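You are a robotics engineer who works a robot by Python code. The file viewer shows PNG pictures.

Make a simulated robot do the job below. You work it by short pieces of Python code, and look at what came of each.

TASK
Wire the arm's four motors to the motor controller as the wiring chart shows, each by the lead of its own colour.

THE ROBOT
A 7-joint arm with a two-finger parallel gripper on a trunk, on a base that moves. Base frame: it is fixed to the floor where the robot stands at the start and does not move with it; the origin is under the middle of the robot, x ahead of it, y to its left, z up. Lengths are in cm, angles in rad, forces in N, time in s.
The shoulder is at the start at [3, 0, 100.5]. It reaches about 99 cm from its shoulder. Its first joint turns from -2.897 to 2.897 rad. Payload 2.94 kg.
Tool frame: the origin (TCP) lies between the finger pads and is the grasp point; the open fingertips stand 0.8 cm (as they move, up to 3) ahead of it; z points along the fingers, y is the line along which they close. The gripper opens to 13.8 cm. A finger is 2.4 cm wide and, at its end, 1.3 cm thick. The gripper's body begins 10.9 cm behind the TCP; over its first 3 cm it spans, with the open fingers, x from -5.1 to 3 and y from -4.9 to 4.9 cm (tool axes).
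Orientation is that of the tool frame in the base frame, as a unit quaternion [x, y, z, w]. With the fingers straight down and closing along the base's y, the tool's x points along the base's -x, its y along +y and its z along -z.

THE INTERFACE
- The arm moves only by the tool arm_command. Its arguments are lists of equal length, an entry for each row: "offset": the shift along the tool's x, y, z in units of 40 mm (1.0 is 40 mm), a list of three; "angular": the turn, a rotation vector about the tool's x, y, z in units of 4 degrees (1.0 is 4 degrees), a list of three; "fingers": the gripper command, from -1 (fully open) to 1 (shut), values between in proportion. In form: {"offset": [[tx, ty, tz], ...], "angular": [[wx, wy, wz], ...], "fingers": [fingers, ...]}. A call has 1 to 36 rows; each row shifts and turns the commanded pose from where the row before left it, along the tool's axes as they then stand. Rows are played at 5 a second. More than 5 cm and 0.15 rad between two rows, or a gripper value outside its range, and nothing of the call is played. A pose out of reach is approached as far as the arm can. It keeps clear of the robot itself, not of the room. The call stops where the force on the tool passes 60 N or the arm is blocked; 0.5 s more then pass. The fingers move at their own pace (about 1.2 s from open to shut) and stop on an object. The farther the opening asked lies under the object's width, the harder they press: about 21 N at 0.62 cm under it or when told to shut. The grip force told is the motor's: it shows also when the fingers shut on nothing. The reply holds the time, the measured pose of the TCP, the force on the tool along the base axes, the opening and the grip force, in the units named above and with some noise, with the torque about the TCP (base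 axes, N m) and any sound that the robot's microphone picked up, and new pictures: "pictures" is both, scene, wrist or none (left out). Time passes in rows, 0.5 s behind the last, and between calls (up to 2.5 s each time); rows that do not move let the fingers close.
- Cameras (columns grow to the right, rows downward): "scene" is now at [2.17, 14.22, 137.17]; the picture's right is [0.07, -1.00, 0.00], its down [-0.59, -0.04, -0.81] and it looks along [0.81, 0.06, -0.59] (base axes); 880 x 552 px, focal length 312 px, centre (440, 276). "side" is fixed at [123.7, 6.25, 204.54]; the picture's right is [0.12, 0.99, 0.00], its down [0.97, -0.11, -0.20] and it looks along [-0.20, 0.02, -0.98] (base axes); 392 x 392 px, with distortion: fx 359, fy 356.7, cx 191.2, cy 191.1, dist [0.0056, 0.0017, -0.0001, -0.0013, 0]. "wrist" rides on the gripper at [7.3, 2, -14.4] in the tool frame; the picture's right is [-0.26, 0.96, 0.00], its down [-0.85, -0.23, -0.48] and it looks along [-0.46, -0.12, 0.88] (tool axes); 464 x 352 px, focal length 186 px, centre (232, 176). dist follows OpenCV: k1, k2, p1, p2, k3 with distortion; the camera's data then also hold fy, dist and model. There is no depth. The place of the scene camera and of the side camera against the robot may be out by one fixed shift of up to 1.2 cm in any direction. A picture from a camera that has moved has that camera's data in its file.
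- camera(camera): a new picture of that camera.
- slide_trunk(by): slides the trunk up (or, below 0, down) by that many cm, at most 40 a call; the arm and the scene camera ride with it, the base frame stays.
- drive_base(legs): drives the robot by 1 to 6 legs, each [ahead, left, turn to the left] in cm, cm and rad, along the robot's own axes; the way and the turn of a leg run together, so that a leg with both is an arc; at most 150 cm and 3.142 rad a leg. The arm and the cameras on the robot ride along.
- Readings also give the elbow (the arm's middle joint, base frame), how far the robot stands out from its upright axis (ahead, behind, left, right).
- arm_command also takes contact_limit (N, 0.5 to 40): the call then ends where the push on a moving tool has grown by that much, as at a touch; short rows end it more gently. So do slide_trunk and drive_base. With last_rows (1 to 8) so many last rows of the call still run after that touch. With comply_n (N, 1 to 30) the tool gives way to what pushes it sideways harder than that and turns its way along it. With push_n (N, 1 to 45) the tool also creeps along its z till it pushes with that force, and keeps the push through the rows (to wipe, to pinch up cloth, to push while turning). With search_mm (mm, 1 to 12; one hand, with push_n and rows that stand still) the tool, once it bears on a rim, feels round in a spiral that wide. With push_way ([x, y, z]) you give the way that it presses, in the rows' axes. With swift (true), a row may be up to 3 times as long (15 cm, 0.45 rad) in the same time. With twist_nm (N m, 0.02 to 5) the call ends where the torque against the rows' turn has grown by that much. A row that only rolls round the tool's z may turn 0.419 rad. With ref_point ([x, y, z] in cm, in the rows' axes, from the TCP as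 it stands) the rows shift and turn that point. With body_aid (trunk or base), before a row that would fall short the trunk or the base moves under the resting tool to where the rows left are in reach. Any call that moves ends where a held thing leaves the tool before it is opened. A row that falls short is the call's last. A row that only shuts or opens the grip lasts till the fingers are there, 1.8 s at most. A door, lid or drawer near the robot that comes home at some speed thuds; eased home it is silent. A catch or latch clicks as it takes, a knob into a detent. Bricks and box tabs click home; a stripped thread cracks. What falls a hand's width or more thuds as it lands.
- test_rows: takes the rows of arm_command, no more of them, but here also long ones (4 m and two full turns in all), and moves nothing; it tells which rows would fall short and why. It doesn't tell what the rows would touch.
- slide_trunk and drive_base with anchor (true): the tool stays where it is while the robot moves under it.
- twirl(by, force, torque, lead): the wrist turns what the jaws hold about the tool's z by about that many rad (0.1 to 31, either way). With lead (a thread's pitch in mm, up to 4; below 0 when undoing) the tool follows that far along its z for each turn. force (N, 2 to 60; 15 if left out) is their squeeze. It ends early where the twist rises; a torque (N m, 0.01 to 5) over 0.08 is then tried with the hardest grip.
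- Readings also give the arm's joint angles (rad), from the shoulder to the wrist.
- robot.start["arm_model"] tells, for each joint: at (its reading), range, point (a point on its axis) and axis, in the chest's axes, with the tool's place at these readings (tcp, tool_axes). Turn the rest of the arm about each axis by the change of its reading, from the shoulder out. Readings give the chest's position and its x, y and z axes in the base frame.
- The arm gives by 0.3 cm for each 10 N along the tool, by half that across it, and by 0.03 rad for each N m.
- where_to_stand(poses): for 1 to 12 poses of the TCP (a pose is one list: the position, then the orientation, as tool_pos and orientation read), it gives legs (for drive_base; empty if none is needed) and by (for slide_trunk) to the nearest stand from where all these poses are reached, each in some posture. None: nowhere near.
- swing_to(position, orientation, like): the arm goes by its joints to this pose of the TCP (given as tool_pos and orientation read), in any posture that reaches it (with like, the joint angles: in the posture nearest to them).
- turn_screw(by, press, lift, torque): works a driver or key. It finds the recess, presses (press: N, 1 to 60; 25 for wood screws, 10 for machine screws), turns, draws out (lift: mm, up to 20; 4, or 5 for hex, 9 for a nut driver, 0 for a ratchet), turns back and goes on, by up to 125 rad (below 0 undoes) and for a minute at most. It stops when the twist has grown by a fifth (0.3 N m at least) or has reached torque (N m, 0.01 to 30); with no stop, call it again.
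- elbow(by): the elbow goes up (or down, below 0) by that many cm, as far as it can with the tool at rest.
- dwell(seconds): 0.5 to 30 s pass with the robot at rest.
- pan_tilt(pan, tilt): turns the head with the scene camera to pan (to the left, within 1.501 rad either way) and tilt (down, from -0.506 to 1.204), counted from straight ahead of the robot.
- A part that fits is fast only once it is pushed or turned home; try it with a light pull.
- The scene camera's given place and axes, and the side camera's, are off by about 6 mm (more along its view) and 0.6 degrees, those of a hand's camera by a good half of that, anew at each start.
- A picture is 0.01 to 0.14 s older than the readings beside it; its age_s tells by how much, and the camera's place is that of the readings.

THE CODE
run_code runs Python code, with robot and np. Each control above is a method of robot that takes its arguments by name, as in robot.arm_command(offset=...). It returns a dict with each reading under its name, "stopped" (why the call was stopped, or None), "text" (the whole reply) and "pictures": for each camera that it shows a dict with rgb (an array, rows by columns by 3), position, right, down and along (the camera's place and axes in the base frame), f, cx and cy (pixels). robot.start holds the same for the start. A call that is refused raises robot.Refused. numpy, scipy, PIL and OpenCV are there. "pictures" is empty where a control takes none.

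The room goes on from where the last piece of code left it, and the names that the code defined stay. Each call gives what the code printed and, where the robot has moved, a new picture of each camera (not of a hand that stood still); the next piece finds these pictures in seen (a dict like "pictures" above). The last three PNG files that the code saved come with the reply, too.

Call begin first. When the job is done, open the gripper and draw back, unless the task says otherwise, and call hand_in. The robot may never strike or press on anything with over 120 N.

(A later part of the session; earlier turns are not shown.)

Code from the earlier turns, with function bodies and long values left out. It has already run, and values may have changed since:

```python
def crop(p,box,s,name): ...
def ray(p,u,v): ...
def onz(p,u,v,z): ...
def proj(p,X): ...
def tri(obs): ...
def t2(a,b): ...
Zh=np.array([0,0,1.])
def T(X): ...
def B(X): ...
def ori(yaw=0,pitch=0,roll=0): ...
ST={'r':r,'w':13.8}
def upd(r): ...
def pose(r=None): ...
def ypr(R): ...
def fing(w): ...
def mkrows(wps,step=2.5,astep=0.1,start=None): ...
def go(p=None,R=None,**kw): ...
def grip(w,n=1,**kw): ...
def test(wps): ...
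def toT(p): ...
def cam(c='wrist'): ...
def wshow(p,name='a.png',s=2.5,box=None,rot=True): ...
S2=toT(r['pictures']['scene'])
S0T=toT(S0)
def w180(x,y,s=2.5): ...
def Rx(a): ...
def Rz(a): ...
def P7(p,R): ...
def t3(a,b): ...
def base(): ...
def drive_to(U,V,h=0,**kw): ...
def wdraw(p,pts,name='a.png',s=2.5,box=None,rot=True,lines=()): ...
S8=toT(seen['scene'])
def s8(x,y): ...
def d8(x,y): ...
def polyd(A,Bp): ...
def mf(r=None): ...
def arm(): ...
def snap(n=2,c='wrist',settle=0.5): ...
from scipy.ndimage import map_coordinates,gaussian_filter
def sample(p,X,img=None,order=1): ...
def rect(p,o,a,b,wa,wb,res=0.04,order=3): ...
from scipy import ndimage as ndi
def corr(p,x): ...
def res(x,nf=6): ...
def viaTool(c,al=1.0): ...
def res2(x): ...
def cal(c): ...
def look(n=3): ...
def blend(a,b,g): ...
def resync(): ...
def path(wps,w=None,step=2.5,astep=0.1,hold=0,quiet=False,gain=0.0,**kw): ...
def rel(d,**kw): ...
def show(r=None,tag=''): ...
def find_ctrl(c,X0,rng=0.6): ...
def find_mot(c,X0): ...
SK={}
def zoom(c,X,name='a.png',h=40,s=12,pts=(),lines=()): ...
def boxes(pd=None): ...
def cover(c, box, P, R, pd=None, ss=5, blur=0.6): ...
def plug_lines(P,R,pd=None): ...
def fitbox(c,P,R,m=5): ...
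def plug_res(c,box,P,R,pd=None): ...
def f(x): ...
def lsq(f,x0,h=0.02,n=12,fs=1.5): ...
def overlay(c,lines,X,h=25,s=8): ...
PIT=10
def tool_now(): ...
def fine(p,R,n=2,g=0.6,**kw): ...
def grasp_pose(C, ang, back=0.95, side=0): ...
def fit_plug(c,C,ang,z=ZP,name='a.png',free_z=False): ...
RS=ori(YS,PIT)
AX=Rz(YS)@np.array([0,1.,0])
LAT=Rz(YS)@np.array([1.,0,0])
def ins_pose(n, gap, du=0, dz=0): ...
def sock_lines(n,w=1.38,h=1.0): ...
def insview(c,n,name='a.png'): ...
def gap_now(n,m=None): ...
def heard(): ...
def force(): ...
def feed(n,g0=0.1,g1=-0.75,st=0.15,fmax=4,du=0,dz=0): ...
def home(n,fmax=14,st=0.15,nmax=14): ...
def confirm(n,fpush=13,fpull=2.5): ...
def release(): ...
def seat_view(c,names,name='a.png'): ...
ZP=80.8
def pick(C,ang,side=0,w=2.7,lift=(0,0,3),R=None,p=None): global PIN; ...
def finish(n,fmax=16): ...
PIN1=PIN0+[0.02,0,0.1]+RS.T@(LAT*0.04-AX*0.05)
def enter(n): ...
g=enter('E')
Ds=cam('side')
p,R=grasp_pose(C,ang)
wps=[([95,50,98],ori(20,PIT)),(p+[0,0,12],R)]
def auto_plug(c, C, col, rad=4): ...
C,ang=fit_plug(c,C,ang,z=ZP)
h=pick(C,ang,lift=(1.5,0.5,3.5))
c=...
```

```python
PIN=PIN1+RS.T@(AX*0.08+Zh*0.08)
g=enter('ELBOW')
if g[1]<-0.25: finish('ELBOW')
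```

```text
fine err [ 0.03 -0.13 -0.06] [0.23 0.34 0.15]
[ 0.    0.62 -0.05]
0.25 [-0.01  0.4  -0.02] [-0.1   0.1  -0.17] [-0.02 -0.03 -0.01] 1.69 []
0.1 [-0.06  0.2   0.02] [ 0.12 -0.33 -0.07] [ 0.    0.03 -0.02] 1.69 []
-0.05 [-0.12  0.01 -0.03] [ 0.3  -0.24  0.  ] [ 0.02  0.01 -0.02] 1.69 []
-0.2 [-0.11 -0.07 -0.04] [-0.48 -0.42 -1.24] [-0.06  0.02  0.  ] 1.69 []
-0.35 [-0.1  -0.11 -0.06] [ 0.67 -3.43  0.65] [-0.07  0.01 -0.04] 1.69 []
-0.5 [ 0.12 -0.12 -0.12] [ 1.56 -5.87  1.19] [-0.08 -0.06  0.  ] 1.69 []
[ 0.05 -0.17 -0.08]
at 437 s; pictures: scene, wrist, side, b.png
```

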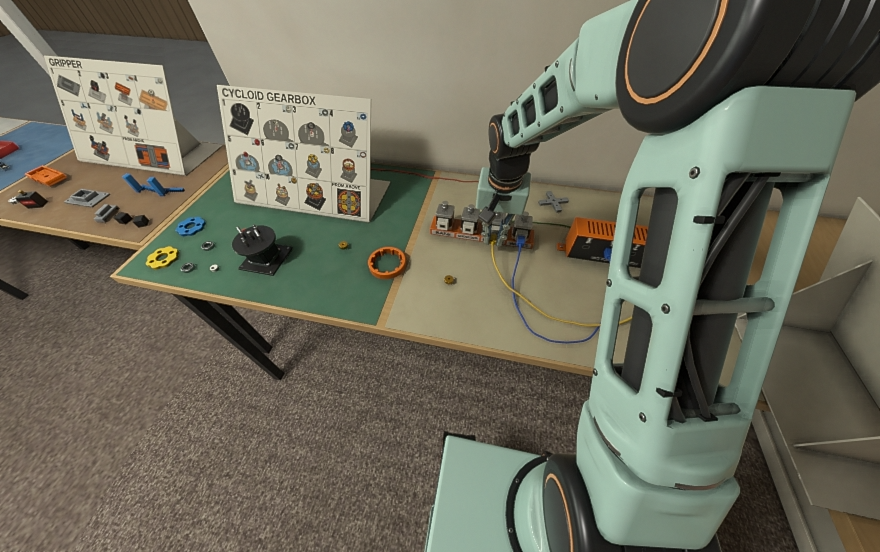

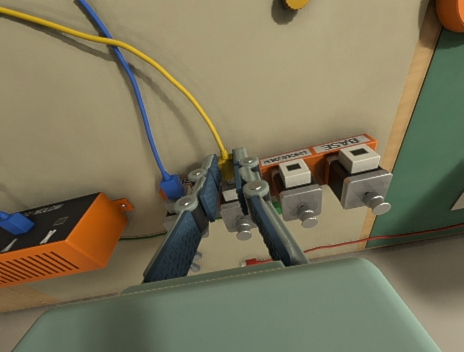

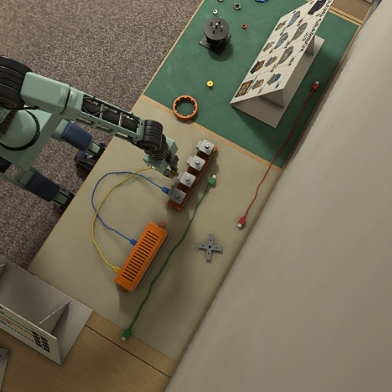

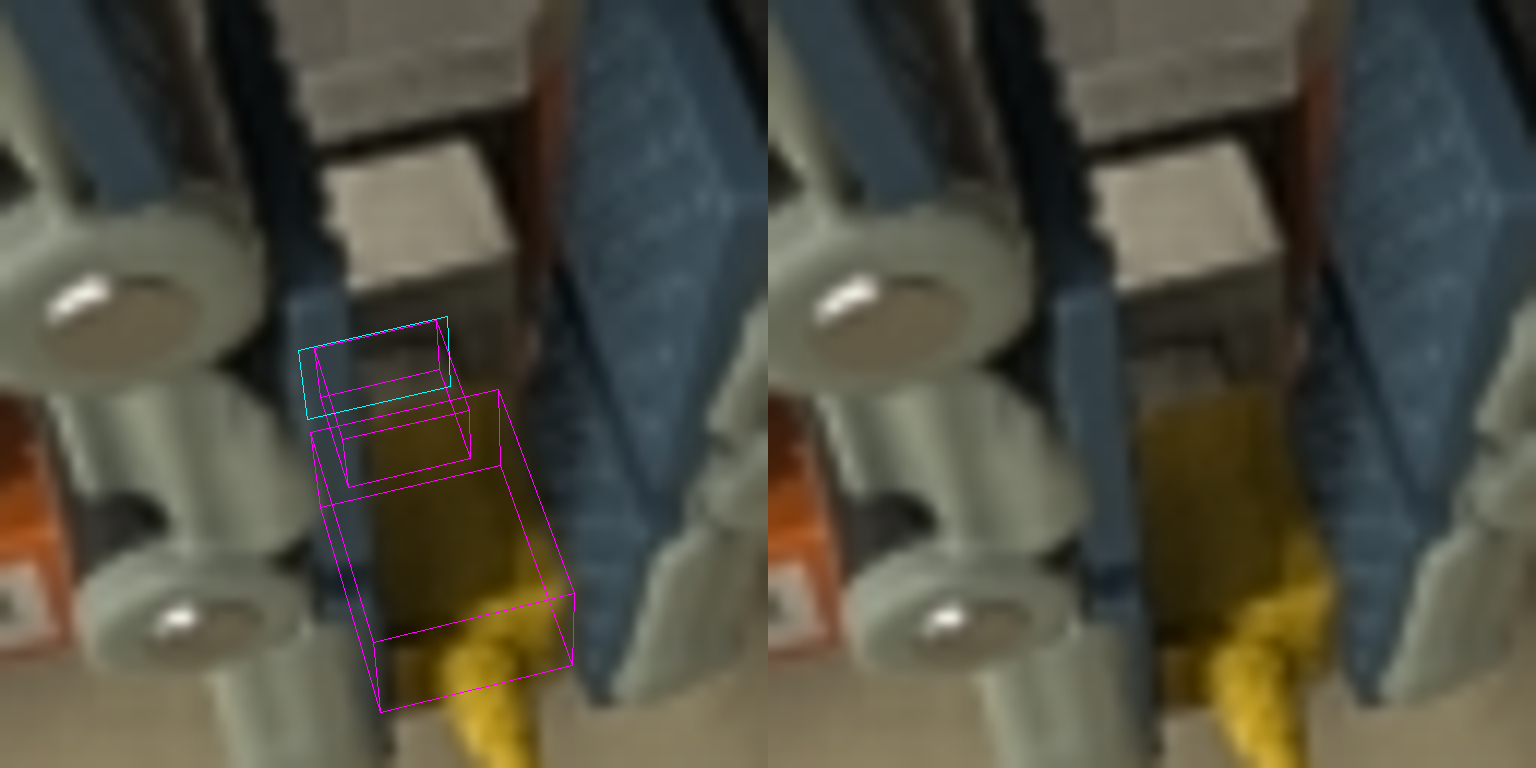

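```python
rel(LAT*0.05+Zh*0.04,hold=3,quiet=True);print(gap_now('ELBOW'),force())
finish('ELBOW')
```

```text
[ 0.03 -0.19 -0.08] [ 0.58 -3.59  0.41]
0 [ 0.12 -0.37 -0.03] [-0.33 -3.96  0.43] [-0.05  0.    0.01] 1.69 []
1 [ 0.11 -0.5  -0.01] [ 0.82 -5.39  0.42] [-0.08 -0.04 -0.06] 1.69 []
2 [ 0.11 -0.55 -0.01] [ 0.16 -7.21 -1.1 ] [-0.23 -0.02  0.01] 1.69 []
3 [ 0.1  -0.58  0.07] [-0.05 -9.32 -0.56] [-0.23 -0.04  0.  ] 1.69 []
4 [ 0.1  -0.63  0.06] [  0.45 -10.85  -0.51] [-0.26 -0.05  0.03] 1.69 []
5 [ 0.02 -0.86 -0.  ] [ 0.91 -9.41  0.58] [-0.19 -0.06 -0.01] 1.69 []
6 [-0.17 -1.05  0.03] [ 0.78 -9.68  1.13] [-0.23  0.01 -0.04] 1.69 ['heard: snap']
push [-0.17 -1.05  0.02] [  0.6  -10.63   1.2 ] []
push [-0.17 -1.06  0.02] [  1.31 -14.76   2.53] []
pull [-0.16 -1.06  0.02] [  0.52 -10.51  -0.63] []
pull [-0.16 -1.07  0.04] [-0.37 -6.13 -1.43] []
pull [-0.17 -1.07  0.05] [-1.07 -2.64 -2.29] []
pull [-0.16 -1.07  0.04] [-0.04 -2.26 -2.43] []
pull [-0.18 -1.07  0.04] [ 1.17 -0.3  -0.6 ] []
pull [-0.17 -1.06  0.04] [ 0.06  2.22 -0.67] []
pull [-0.17 -1.06  0.04] [-0.63  4.87 -0.7 ] []
rest [-0.17 -1.06  0.03] [ 0.03  2.3  -0.41]
 t 454.3 p [72.64 57.52 87.32] ypr [-0.73  9.74  0.25] Fm [-0.44  0.96  0.09] M [-0.02 -0.   -0.01] open 2.74 gf 0.0 stop None
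at 457 s; pictures: scene, wrist, side, a.png
```

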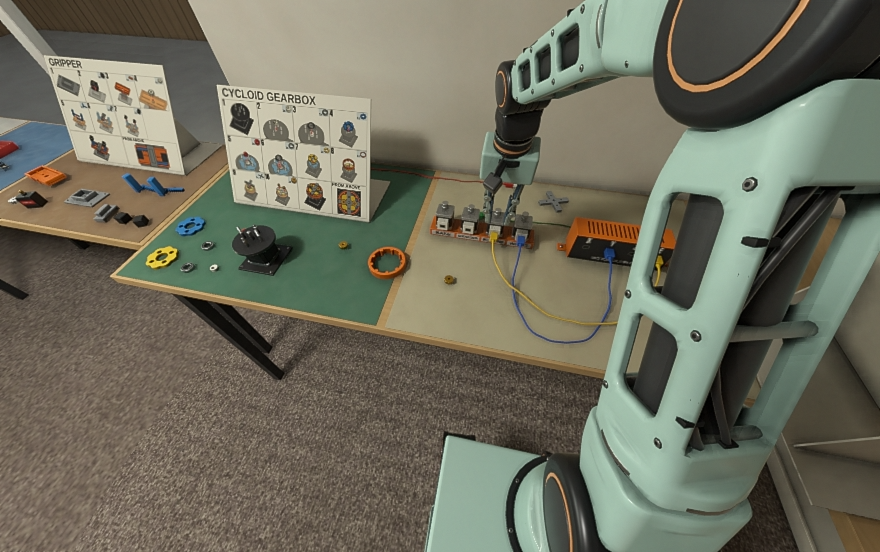

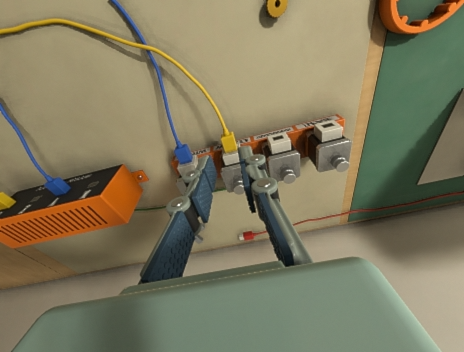

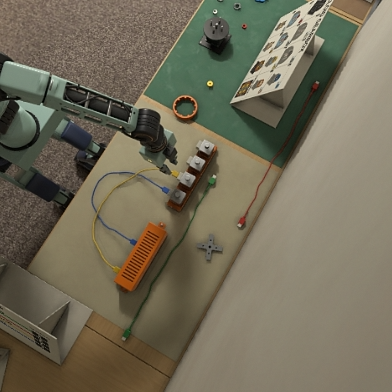

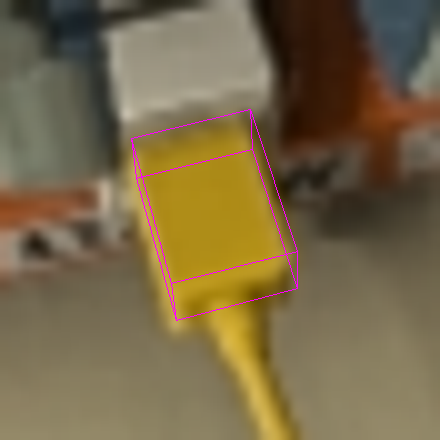

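```python
go([70,57,104],ori(45,PIT),quiet=True)
r=drive_to(79,11,anchor=True);resync();arm()
C=np.array([67.3,70.6,ZP]);ang=180
p,R=grasp_pose(C,ang)
wps=[(p+[0,0,14],R)];test(wps+[(p,R)])
path(wps,gain=0.5);fine(p+[0,0,11],R,n=1);arm()
G1=look();wshow(G1,'b.png')
C=auto_plug(G1,C,'g');C,ang=fit_plug(G1,C,ang,z=ZP)
```

```text
t 462.1 p [ 69.89  57.1  103.96] ypr [44.96 10.02  0.11] F [0.28 1.32 0.8 ] M [ 0.02  0.01 -0.01] open 2.74 gf 0.2 stop None
base [78.8  10.9  -0.01] [-26.3, 19.1]
q [0.192, 0.084, 0.353, 1.854, 0.086, 1.07, -0.667] elbow [ 79.19  20.17 140.27] chest [ 78.68  10.91 104.3 ]
every row is in reach
 t 464.3 p [68.38 70.56 97.53] ypr [89.96  9.95  0.22] F [0.32 0.24 0.4 ] M [-0.01 -0.01  0.  ] open 2.74 gf 0.1 stop None
    err [ 0.13 -0.04  0.1 ] [-0.22 -0.05 -0.  ]
fine err [ 0.04 -0.03  0.03] [ 0.3   0.1  -0.13]
q [0.166, 0.644, 0.426, 1.367, -0.087, 1.141, -1.361] elbow [ 81.2   37.96 131.46] chest [ 78.72  10.82 104.38]
plug [67.75 70.45 80.8 ] 179.3
at 467 s; pictures: scene, wrist, side, b.png, a.png
```

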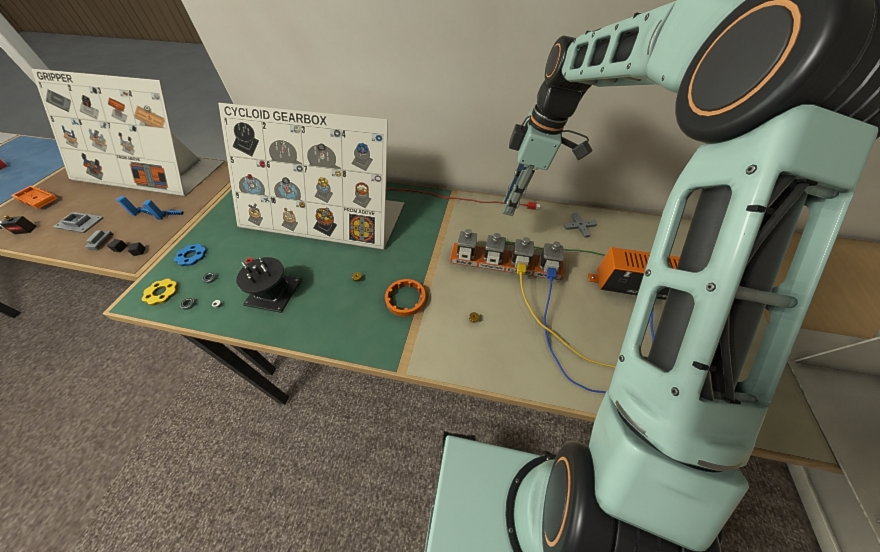

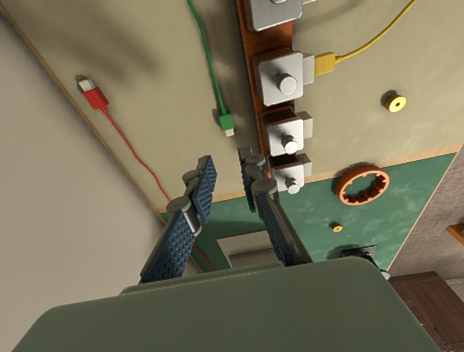

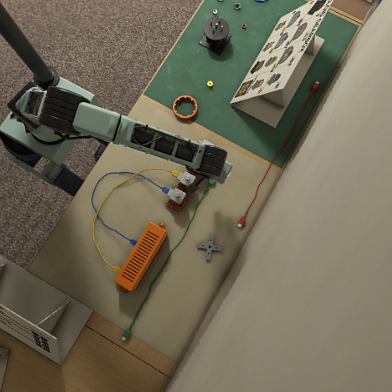

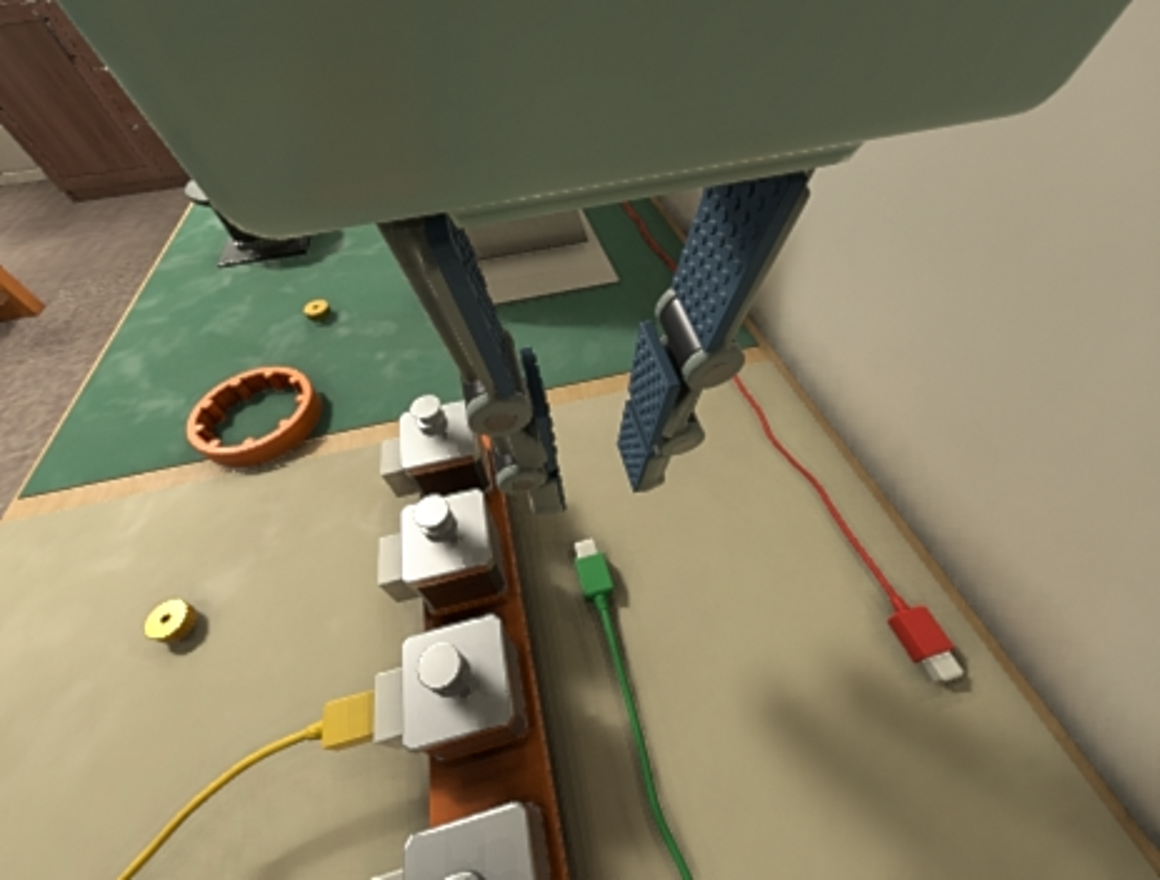

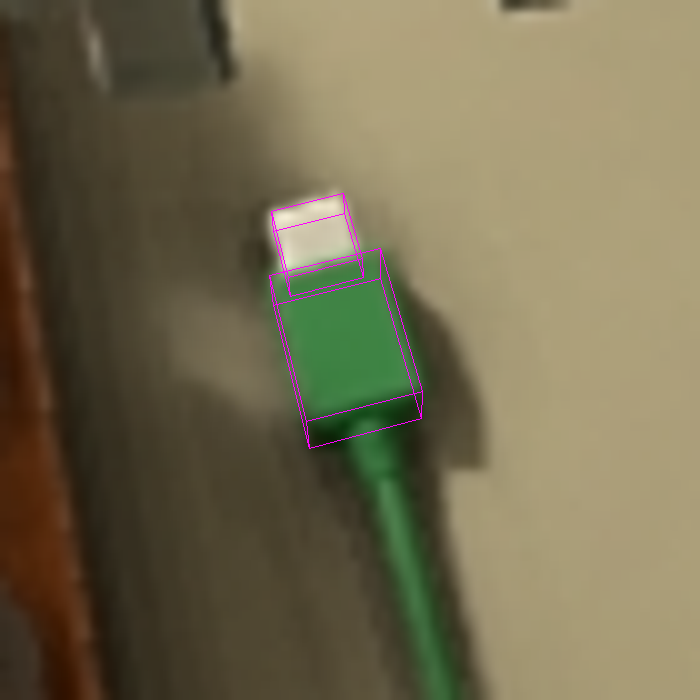

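```python
print('rail back',onz(G1,*w180(521,590),82.2),'motor back top',onz(G1,*w180(492,550),87.0),onz(G1,*w180(510,680),87.0),'motor bottom',onz(G1,*w180(503,590),82.4))
print('table back',onz(G1,*w180(1000,650),80.2),onz(G1,*w180(800,385),80.2),'red',onz(G1,*w180(920,632),81.2))
print('yellow check',onz(G1,*w180(348,718),85.17),SK['ELBOW']-AX*1.125)
# wall: corner line between the two walls from two scene views
print('corner',tri([(S0T,556,150),(S2,470,190)]),tri([(S2,470,190),(S8,476,208)]))
print('corner up',onz(S2,478,100,110),onz(S8,484,100,110))
for wp in [([78,66,148],ori(90,70)),([85,50,148],ori(90,70)),([108,42,140],ori(90,70))]:
    print(robot.where_to_stand(poses=[P7(*wp)])['text'])
```

```text
rail back [67.95 66.24 82.2 ] motor back top [67.61 65.6  87.  ] [73.38 65.53 87.  ] motor bottom [67.76 65.3  82.4 ]
table back [77.13 90.17 80.2 ] [56.68 90.61 80.2 ] red [75.38 86.12 81.2 ]
yellow check [72.61 58.42 85.17] [72.63 58.77 84.62]
corner (array([180.59,  81.16,  88.42]), [[1.8, 4.0], [-2.3, -4.9]]) (array([193.6 ,  90.03,  78.96]), [[0.4, -0.3], [-0.4, 0.3]])
corner up [241.25 127.85 110.  ] [258.64 139.1  110.  ]
legs: [[7.5, -15.0, 0.0]]
by: 10.0
legs: [[7.5, -7.5, 0.0]]
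by: 10.0
legs: [[7.5, -15.0, 0.0]]
by: 10.0
at 467 s; pictures: scene, wrist, side
```

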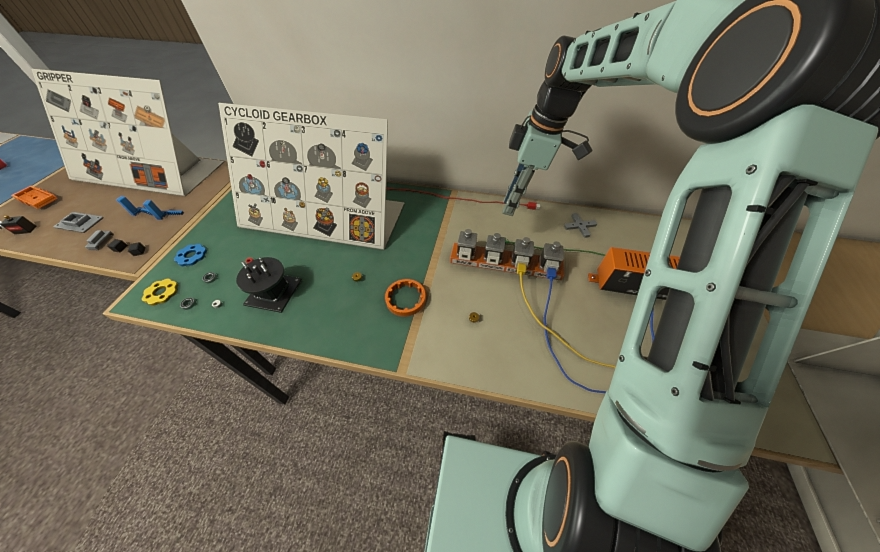

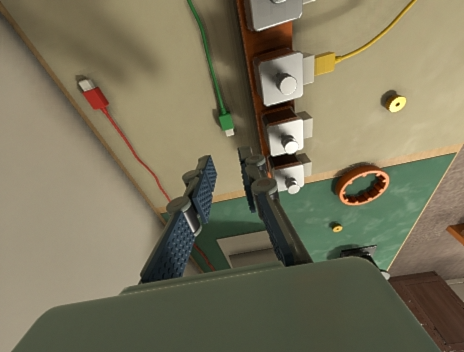

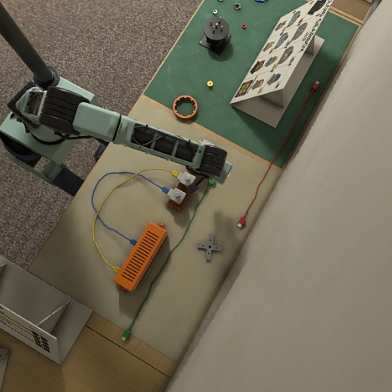

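```python
r=drive_to(89,11,anchor=True)
r=upd(robot.slide_trunk(by=15,anchor=True));resync();arm()
p,R=grasp_pose(C,ang)
GW=[([70,71,100],ori(90,15)),([76,71,125],ori(70,45)),([84,70,145],ori(45,70)),([86,69,155],ori(40,75)),([95,52,155],ori(50,70)),([108,42,152],ori(80,50)),([106,42,140],ori(88,40)),([85,45,125],ori(85,30)),([68,49,103],ori(60,15)),([59.5,53,92],RS)]
rr=test([(p,R)]+GW[:4]);rr=test([(p,R)]+GW[:6])
off,an=mkrows([(p,R)]+GW,step=30,astep=1.0)
print(robot.test_rows(offset=off,angular=an,fingers=[0]*len(off))['text'])
```

```text
t 469.9 p [67.97 70.49 94.36] ypr [90.37  9.98 -0.29] F [-0.13 -0.34 -0.4 ] M [ 0.04 -0.02  0.03] open 2.74 gf 0.1 stop None
base [88.58 11.21  0.  ] [-26.3, 19.1]
q [-0.035, 0.88, 0.38, 1.403, -0.164, 0.85, -1.19] elbow [ 86.2   43.73 139.31] chest [ 88.91  11.08 119.03]
every row is in reach
would fall short: row 20 (row 20: joint 6 at its end (1 is at the shoulder); short by 2.7 cm and 0.14 rad; no clear posture reaches the last pose from here; it does with the base 0.0 cm ahead and -10.0 to the left; it does with the tool turned by [0.122, -0.122, -0.192] rad about the base axes; with body_aid the robot looks for a place from which the rows are in reach)
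would fall short: row 7, 8 (row 7: joint 6 at its end (1 is at the shoulder); short by 3.3 cm and 0.14 rad; another posture of the arm reaches the last pose; with body_aid the robot looks for a place from which the rows are in reach)
at 473 s; pictures: scene, wrist, side
```

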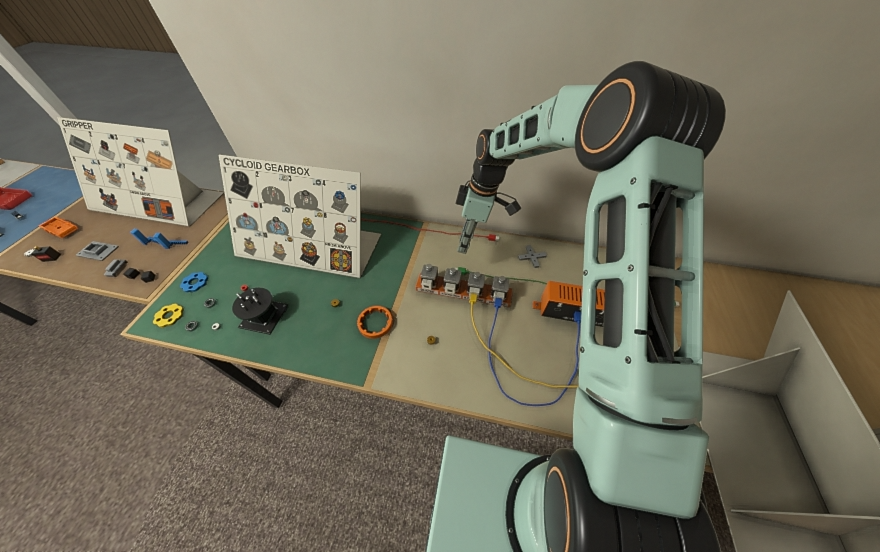

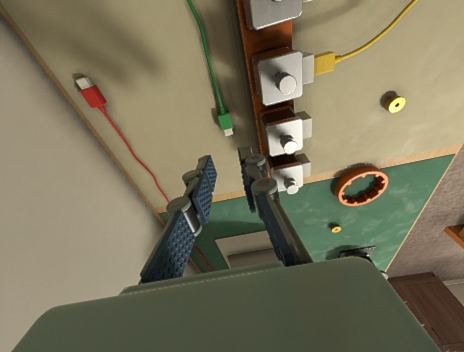

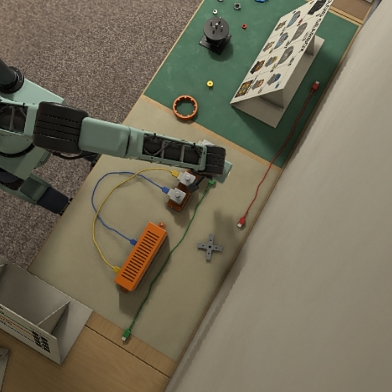

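```python
GW=[([70,71,100],ori(90,15)),([76,71,125],ori(70,45)),([84,70,145],ori(50,70)),([86,69,155],ori(45,75)),([95,54,155],ori(45,75)),([108,43,152],ori(52,70)),([107,43,140],ori(60,60)),([88,49,125],ori(70,35)),([68,51,103],ori(60,15)),([59.5,53,92],RS)]
off,an=mkrows([(p,R)]+GW,step=15,astep=0.5)
t=robot.test_rows(offset=off,angular=an,fingers=[0]*len(off))['text'];print(t)
if 'every row' in t:
    fine(p+[0,0,9],R,n=1)
    c=look();C,ang=fit_plug(c,C,ang,z=ZP,name='b.png')
    h=pick(C,ang,side=-0.05,lift=(0,0.3,3.5))
```

```text
every row is in reach
fine err [0.08 0.01 0.01] [-0.32 -0.11 -0.02]
plug [67.73 70.48 80.8 ] 179.4
fine err [-0.03 -0.01  0.06] [-0.34 -0.05 -0.  ]
fine err [-0.11  0.   -0.03] [0.23 0.09 0.01]
 t 484.6 p [68.59 70.56 83.3 ] ypr [89.28 10.01  0.06] Fm [ 0.07 -0.13  0.28] M [-0.    0.02 -0.02] open 1.92 gf 0.0 stop None
 t 485.8 p [68.59 70.56 83.3 ] ypr [89.28 10.01  0.06] Fm [ 0.07 -0.13 -0.04] M [-0.04 -0.02 -0.02] open 1.73 gf 20.8 stop None
tool at grasp [68.71 70.51 83.36]
 t 488.0 p [68.69 70.8  86.9 ] ypr [89.28 10.01  0.06] F [ 0.62 -0.17 -0.4 ] M [-0.02  0.03  0.  ] open 1.73 gf 20.7 stop None
    err [ 0.02 -0.02 -0.03] [-0.06  0.01 -0.07]
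at 488 s; pictures: scene, wrist, side, b.png, a.png
```

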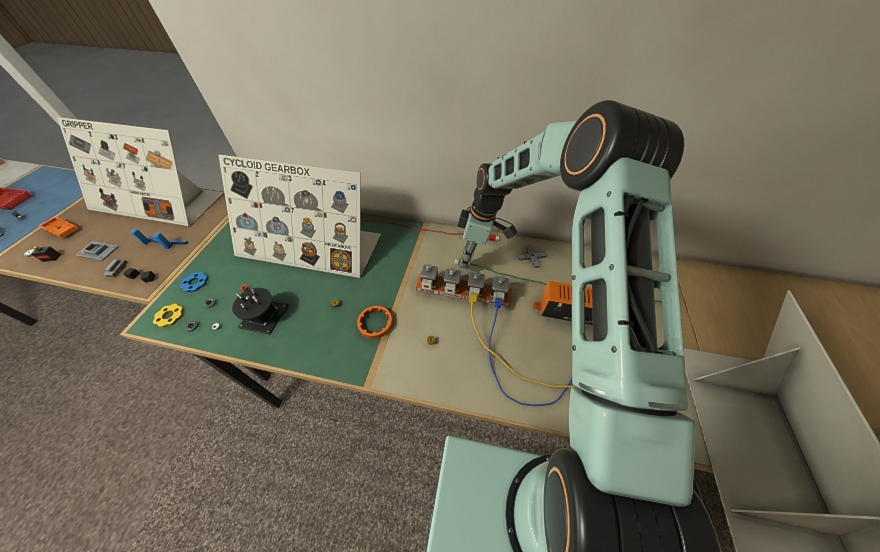

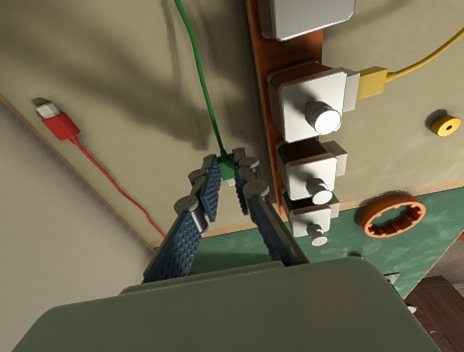

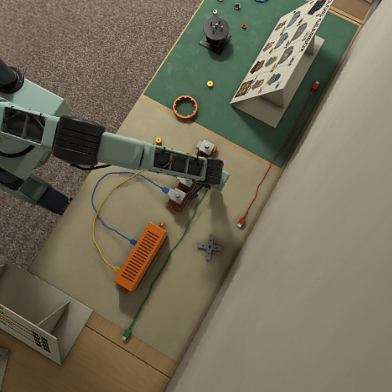

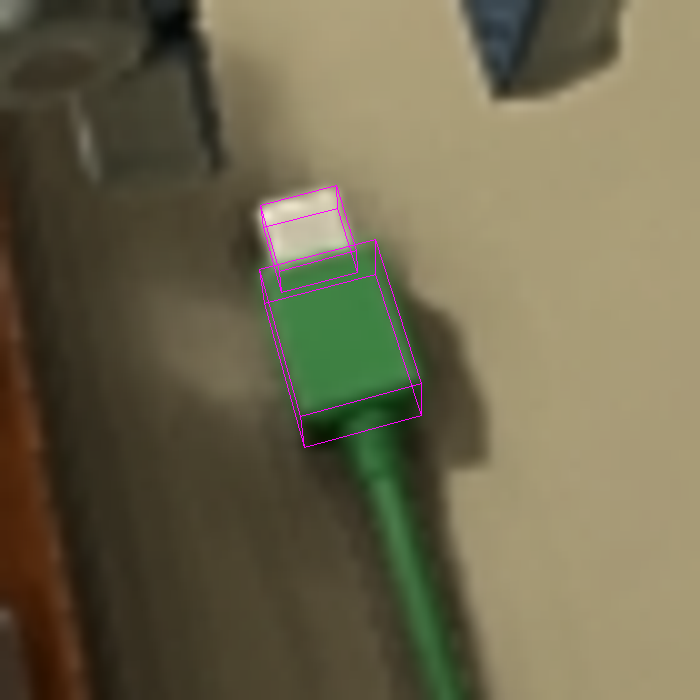

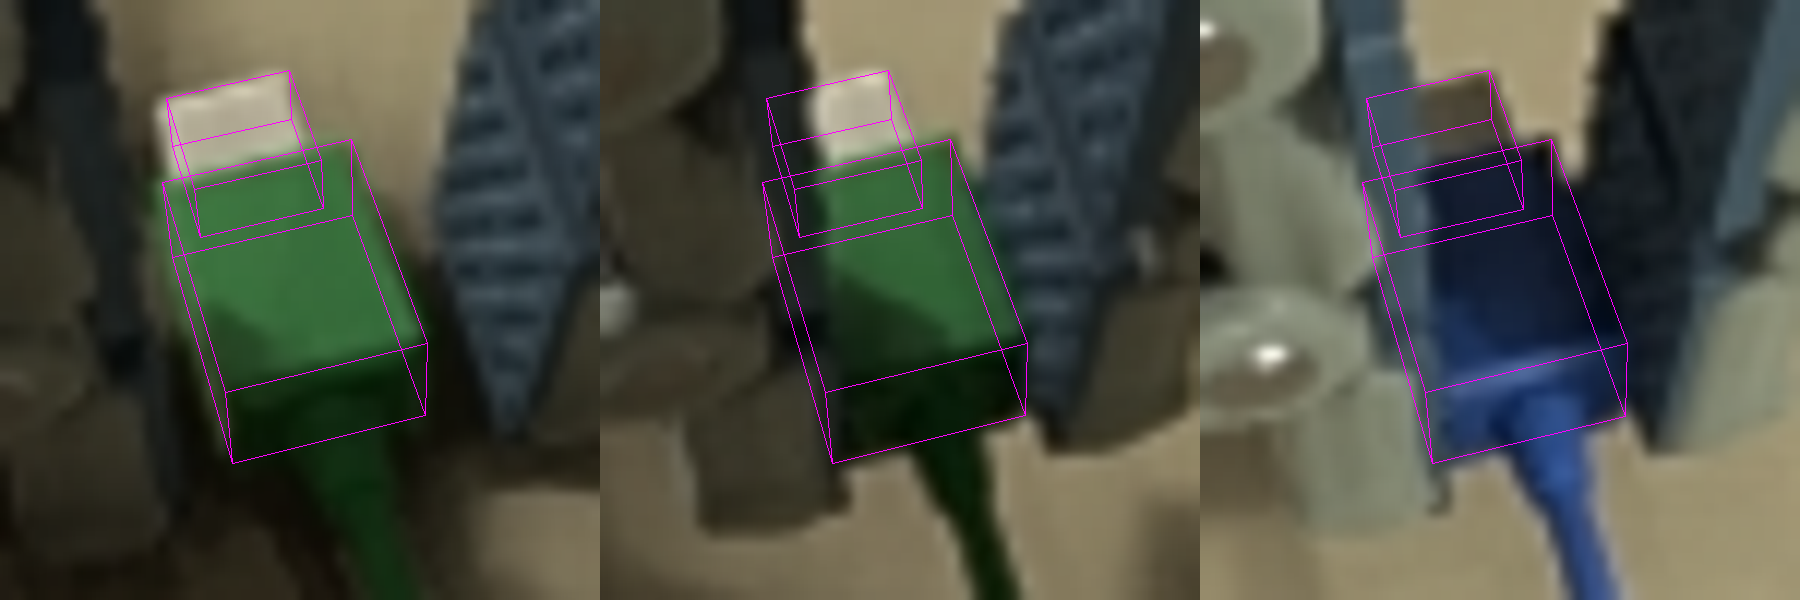

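```python
PIN=PIN1+RS.T@(AX*0.08+Zh*0.06)
r=upd(robot.pan_tilt(pan=-0.1,tilt=0.65))
path([([70,71.5,100],ori(90,15)),([77,72,125],ori(75,45)),([84,72,136],ori(62,60))],step=1.0,astep=0.05,hold=3)
arm()
```

```text
t 501.7 p [ 84.19  72.07 135.89] ypr [60.99 60.    0.88] Fm [ 0.1   0.16 -0.26] M [-0.01  0.02  0.03] open 1.73 gf 20.9 stop None
    err [ 0.19  0.07 -0.11] [-0.39  0.21 -0.25]
q [0.922, 0.419, 0.826, 1.419, 0.752, 1.164, -1.484] elbow [100.61  26.09 150.57] chest [ 88.91  11.07 119.04]
at 502 s; pictures: scene, wrist, side
```

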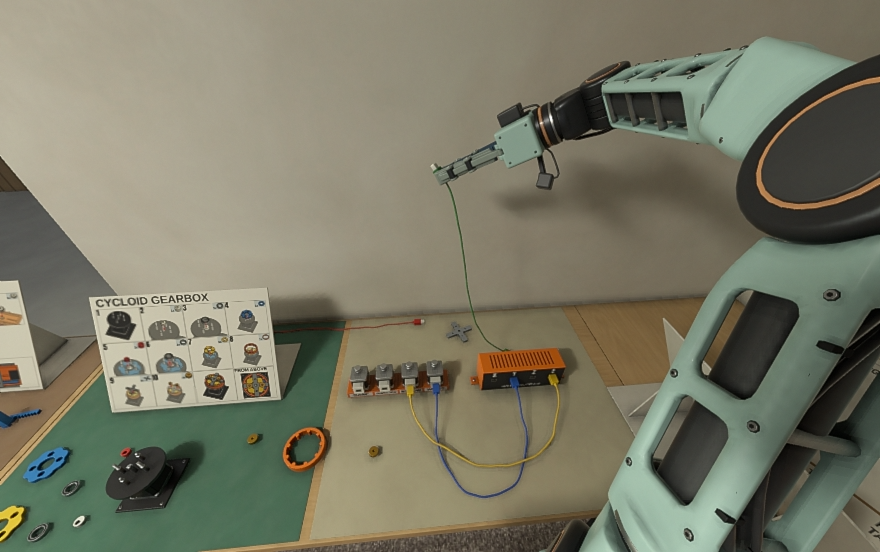

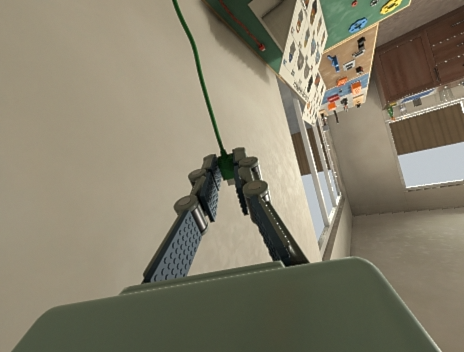

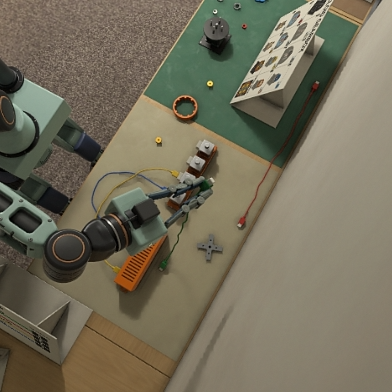

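```python
wps=[([95,72,142],ori(50,70)),([97,71,147],ori(45,75)),([97,70,155],ori(45,75))]
if 'every row' in test(wps)['text']:
    path(wps,step=0.6,astep=0.04,hold=3)
    r=upd(robot.dwell(seconds=3));arm()
    Sa=cam('scene');Da=cam('side');crop(Sa,(380,150,620,450),3.5,'a.png');crop(Da,(80,160,260,340),5,'b.png')
```

```text
every row is in reach
 t 512.1 p [ 96.94  70.24 154.9 ] ypr [44.86 74.78  0.18] Fm [ 0.07 -0.34 -0.19] M [ 0.03 -0.02  0.  ] open 1.73 gf 21.3 stop None
    err [-0.06  0.24 -0.1 ] [-0.19 -0.12  0.03]
q [1.18, 0.311, 0.792, 1.166, 1.014, 1.299, -1.299] elbow [100.    21.54 152.9 ] chest [ 88.91  11.08 119.04]
at 516 s; pictures: scene, wrist, side, a.png, b.png
```

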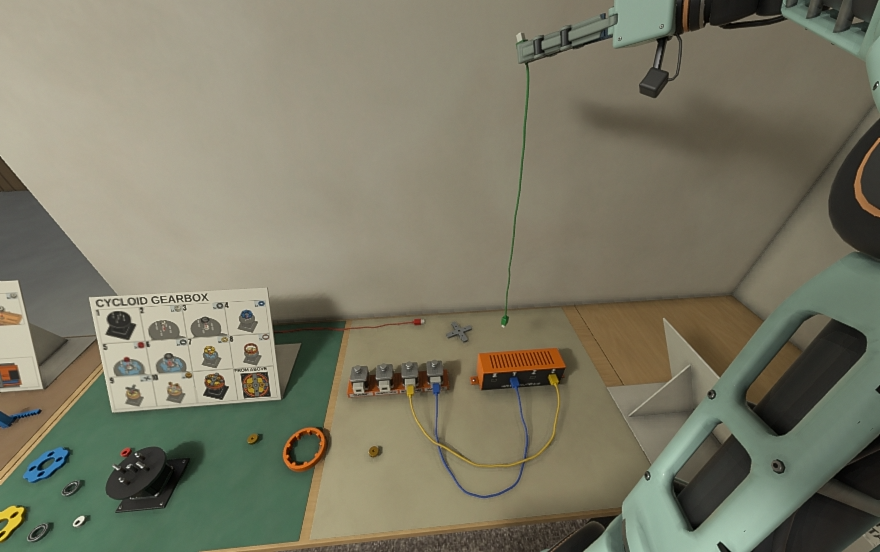

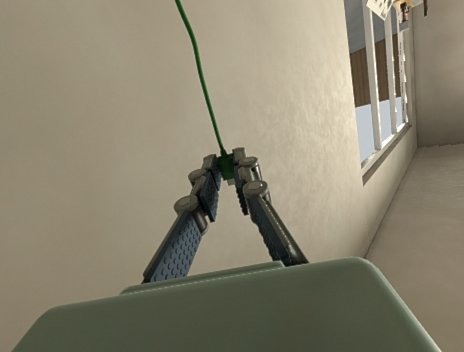

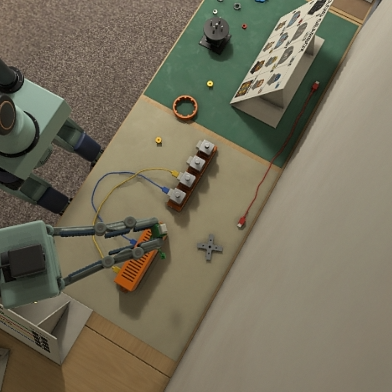

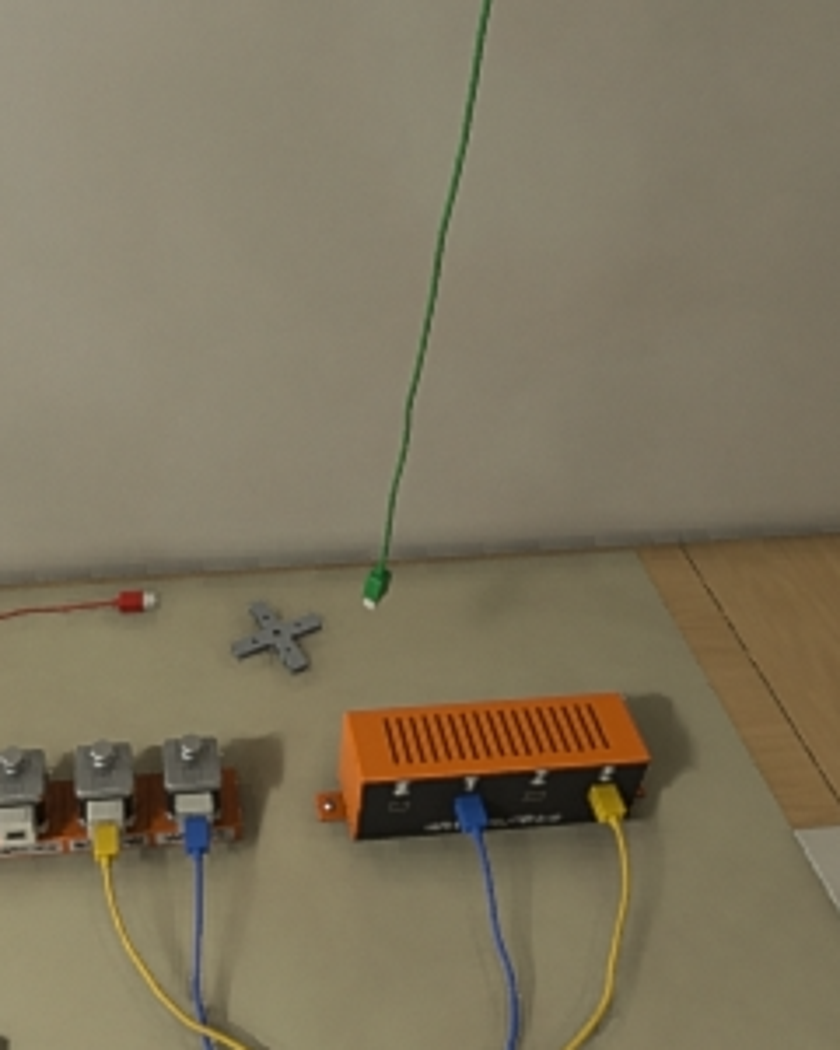

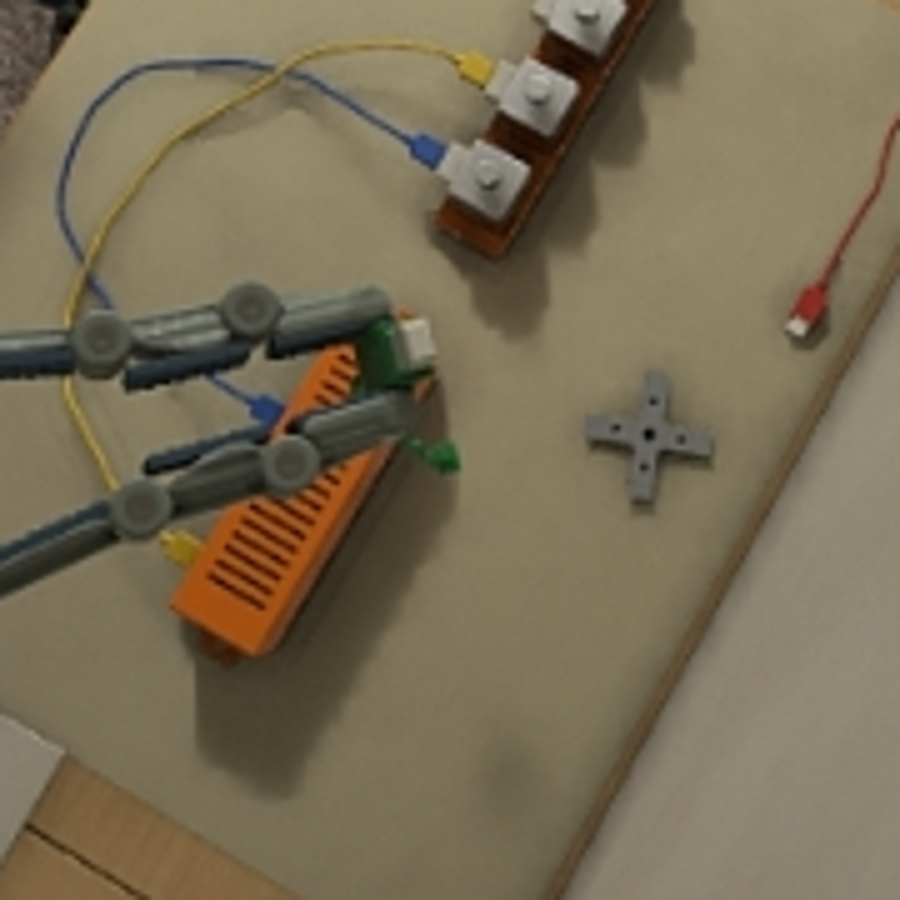

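```python
print(tri([(Sa,380+376/3.5,150+585/3.5),(Da,80+445/5,160+457/5)]))
wps=[([108,50,155],ori(45,78)),([113,41,152],ori(45,78))]
t=test(wps+[([113,41,143],ori(50,72)),([108,44,136],ori(58,62)),([88,50,122],ori(70,35))])['text']
if 'every row' in t:
    path(wps,step=0.6,astep=0.04,hold=3)
    r=upd(robot.dwell(seconds=3));arm()
```

```text
(array([95.29, 70.34, 97.09]), [[3.2, 0.4], [2.1, -2.0]])
every row is in reach
 t 532.4 p [113.04  41.01 152.01] ypr [44.02 78.09  0.82] Fm [-0.12 -0.09 -0.37] M [-0.01  0.01  0.  ] open 1.73 gf 21.1 stop None
    err [0.04 0.01 0.01] [-0.05  0.19 -0.18]
q [2.115, 0.213, 0.887, 1.428, 1.178, 2.012, -1.662] elbow [ 98.77  11.3  153.85] chest [ 88.94  10.9  119.35]
at 536 s; pictures: scene, wrist, side
```

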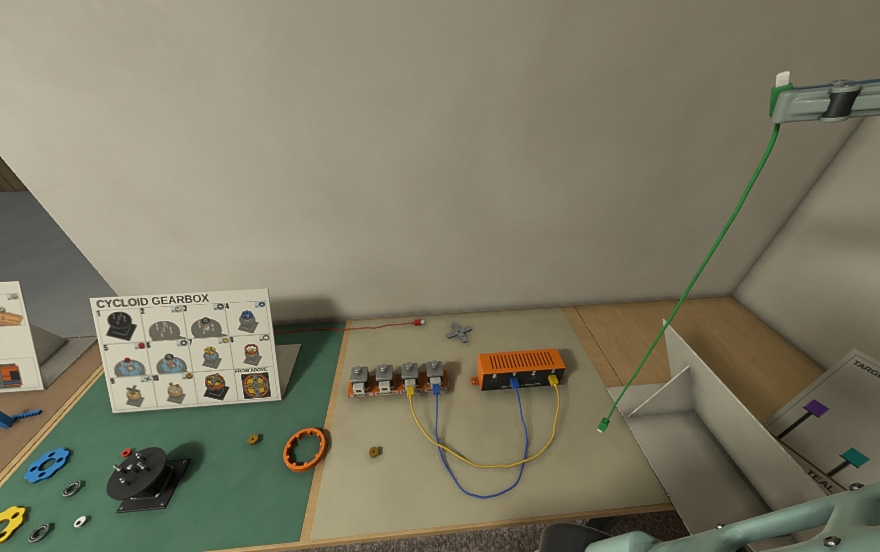

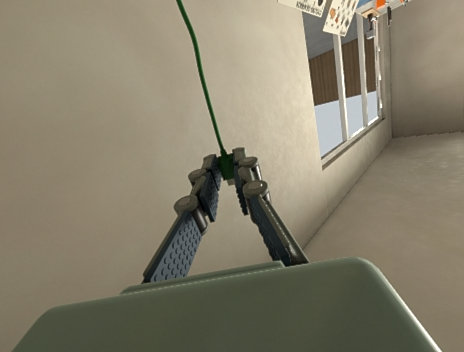

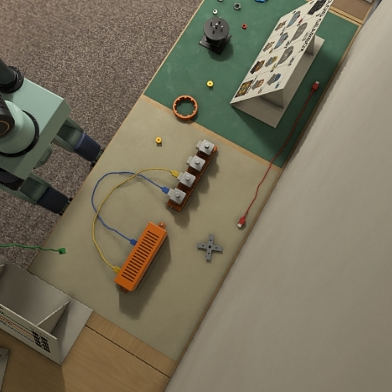

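```python
path([([114,40.5,144.5],ori(48,74))],step=0.5,astep=0.04,hold=3)
r=upd(robot.dwell(seconds=4));arm()
Sa=cam('scene');Da=cam('side');crop(Sa,(520,380,680,520),6,'a.png');crop(Da,(10,200,130,320),7,'b.png')
def blob(c,box,col):
    im=c['rgb'][box[1]:box[3],box[0]:box[2]].astype(float);r,g,b=im[...,0],im[...,1],im[...,2]
    s={'g':g-np.maximum(r,b),'r':r-2*np.maximum(g,b)}[col];s=gaussian_filter(np.clip(s,0,None),2);j,i=np.unravel_index(s.argmax(),s.shape);return box[0]+i+.5,box[1]+j+.5
print(tri([(Sa,*blob(Sa,(520,380,680,520),'g')),(Da,*blob(Da,(10,200,130,320),'g'))]))
```

```text
t 539.5 p [114.    40.62 144.44] ypr [48.11 74.15 -0.39] Fm [-0.05 -0.29 -0.34] M [-0.03  0.   -0.06] open 1.73 gf 20.6 stop None
    err [ 0.    0.12 -0.06] [ 0.18  0.04 -0.27]
q [2.065, 0.267, 0.853, 1.534, 1.005, 1.965, -1.848] elbow [100.36  10.73 153.41] chest [ 88.94  10.9  119.35]
(array([112.98,  40.81,  86.87]), [[-1.0, -0.2], [-0.6, 0.3]])
at 544 s; pictures: scene, wrist, side, a.png, b.png
```

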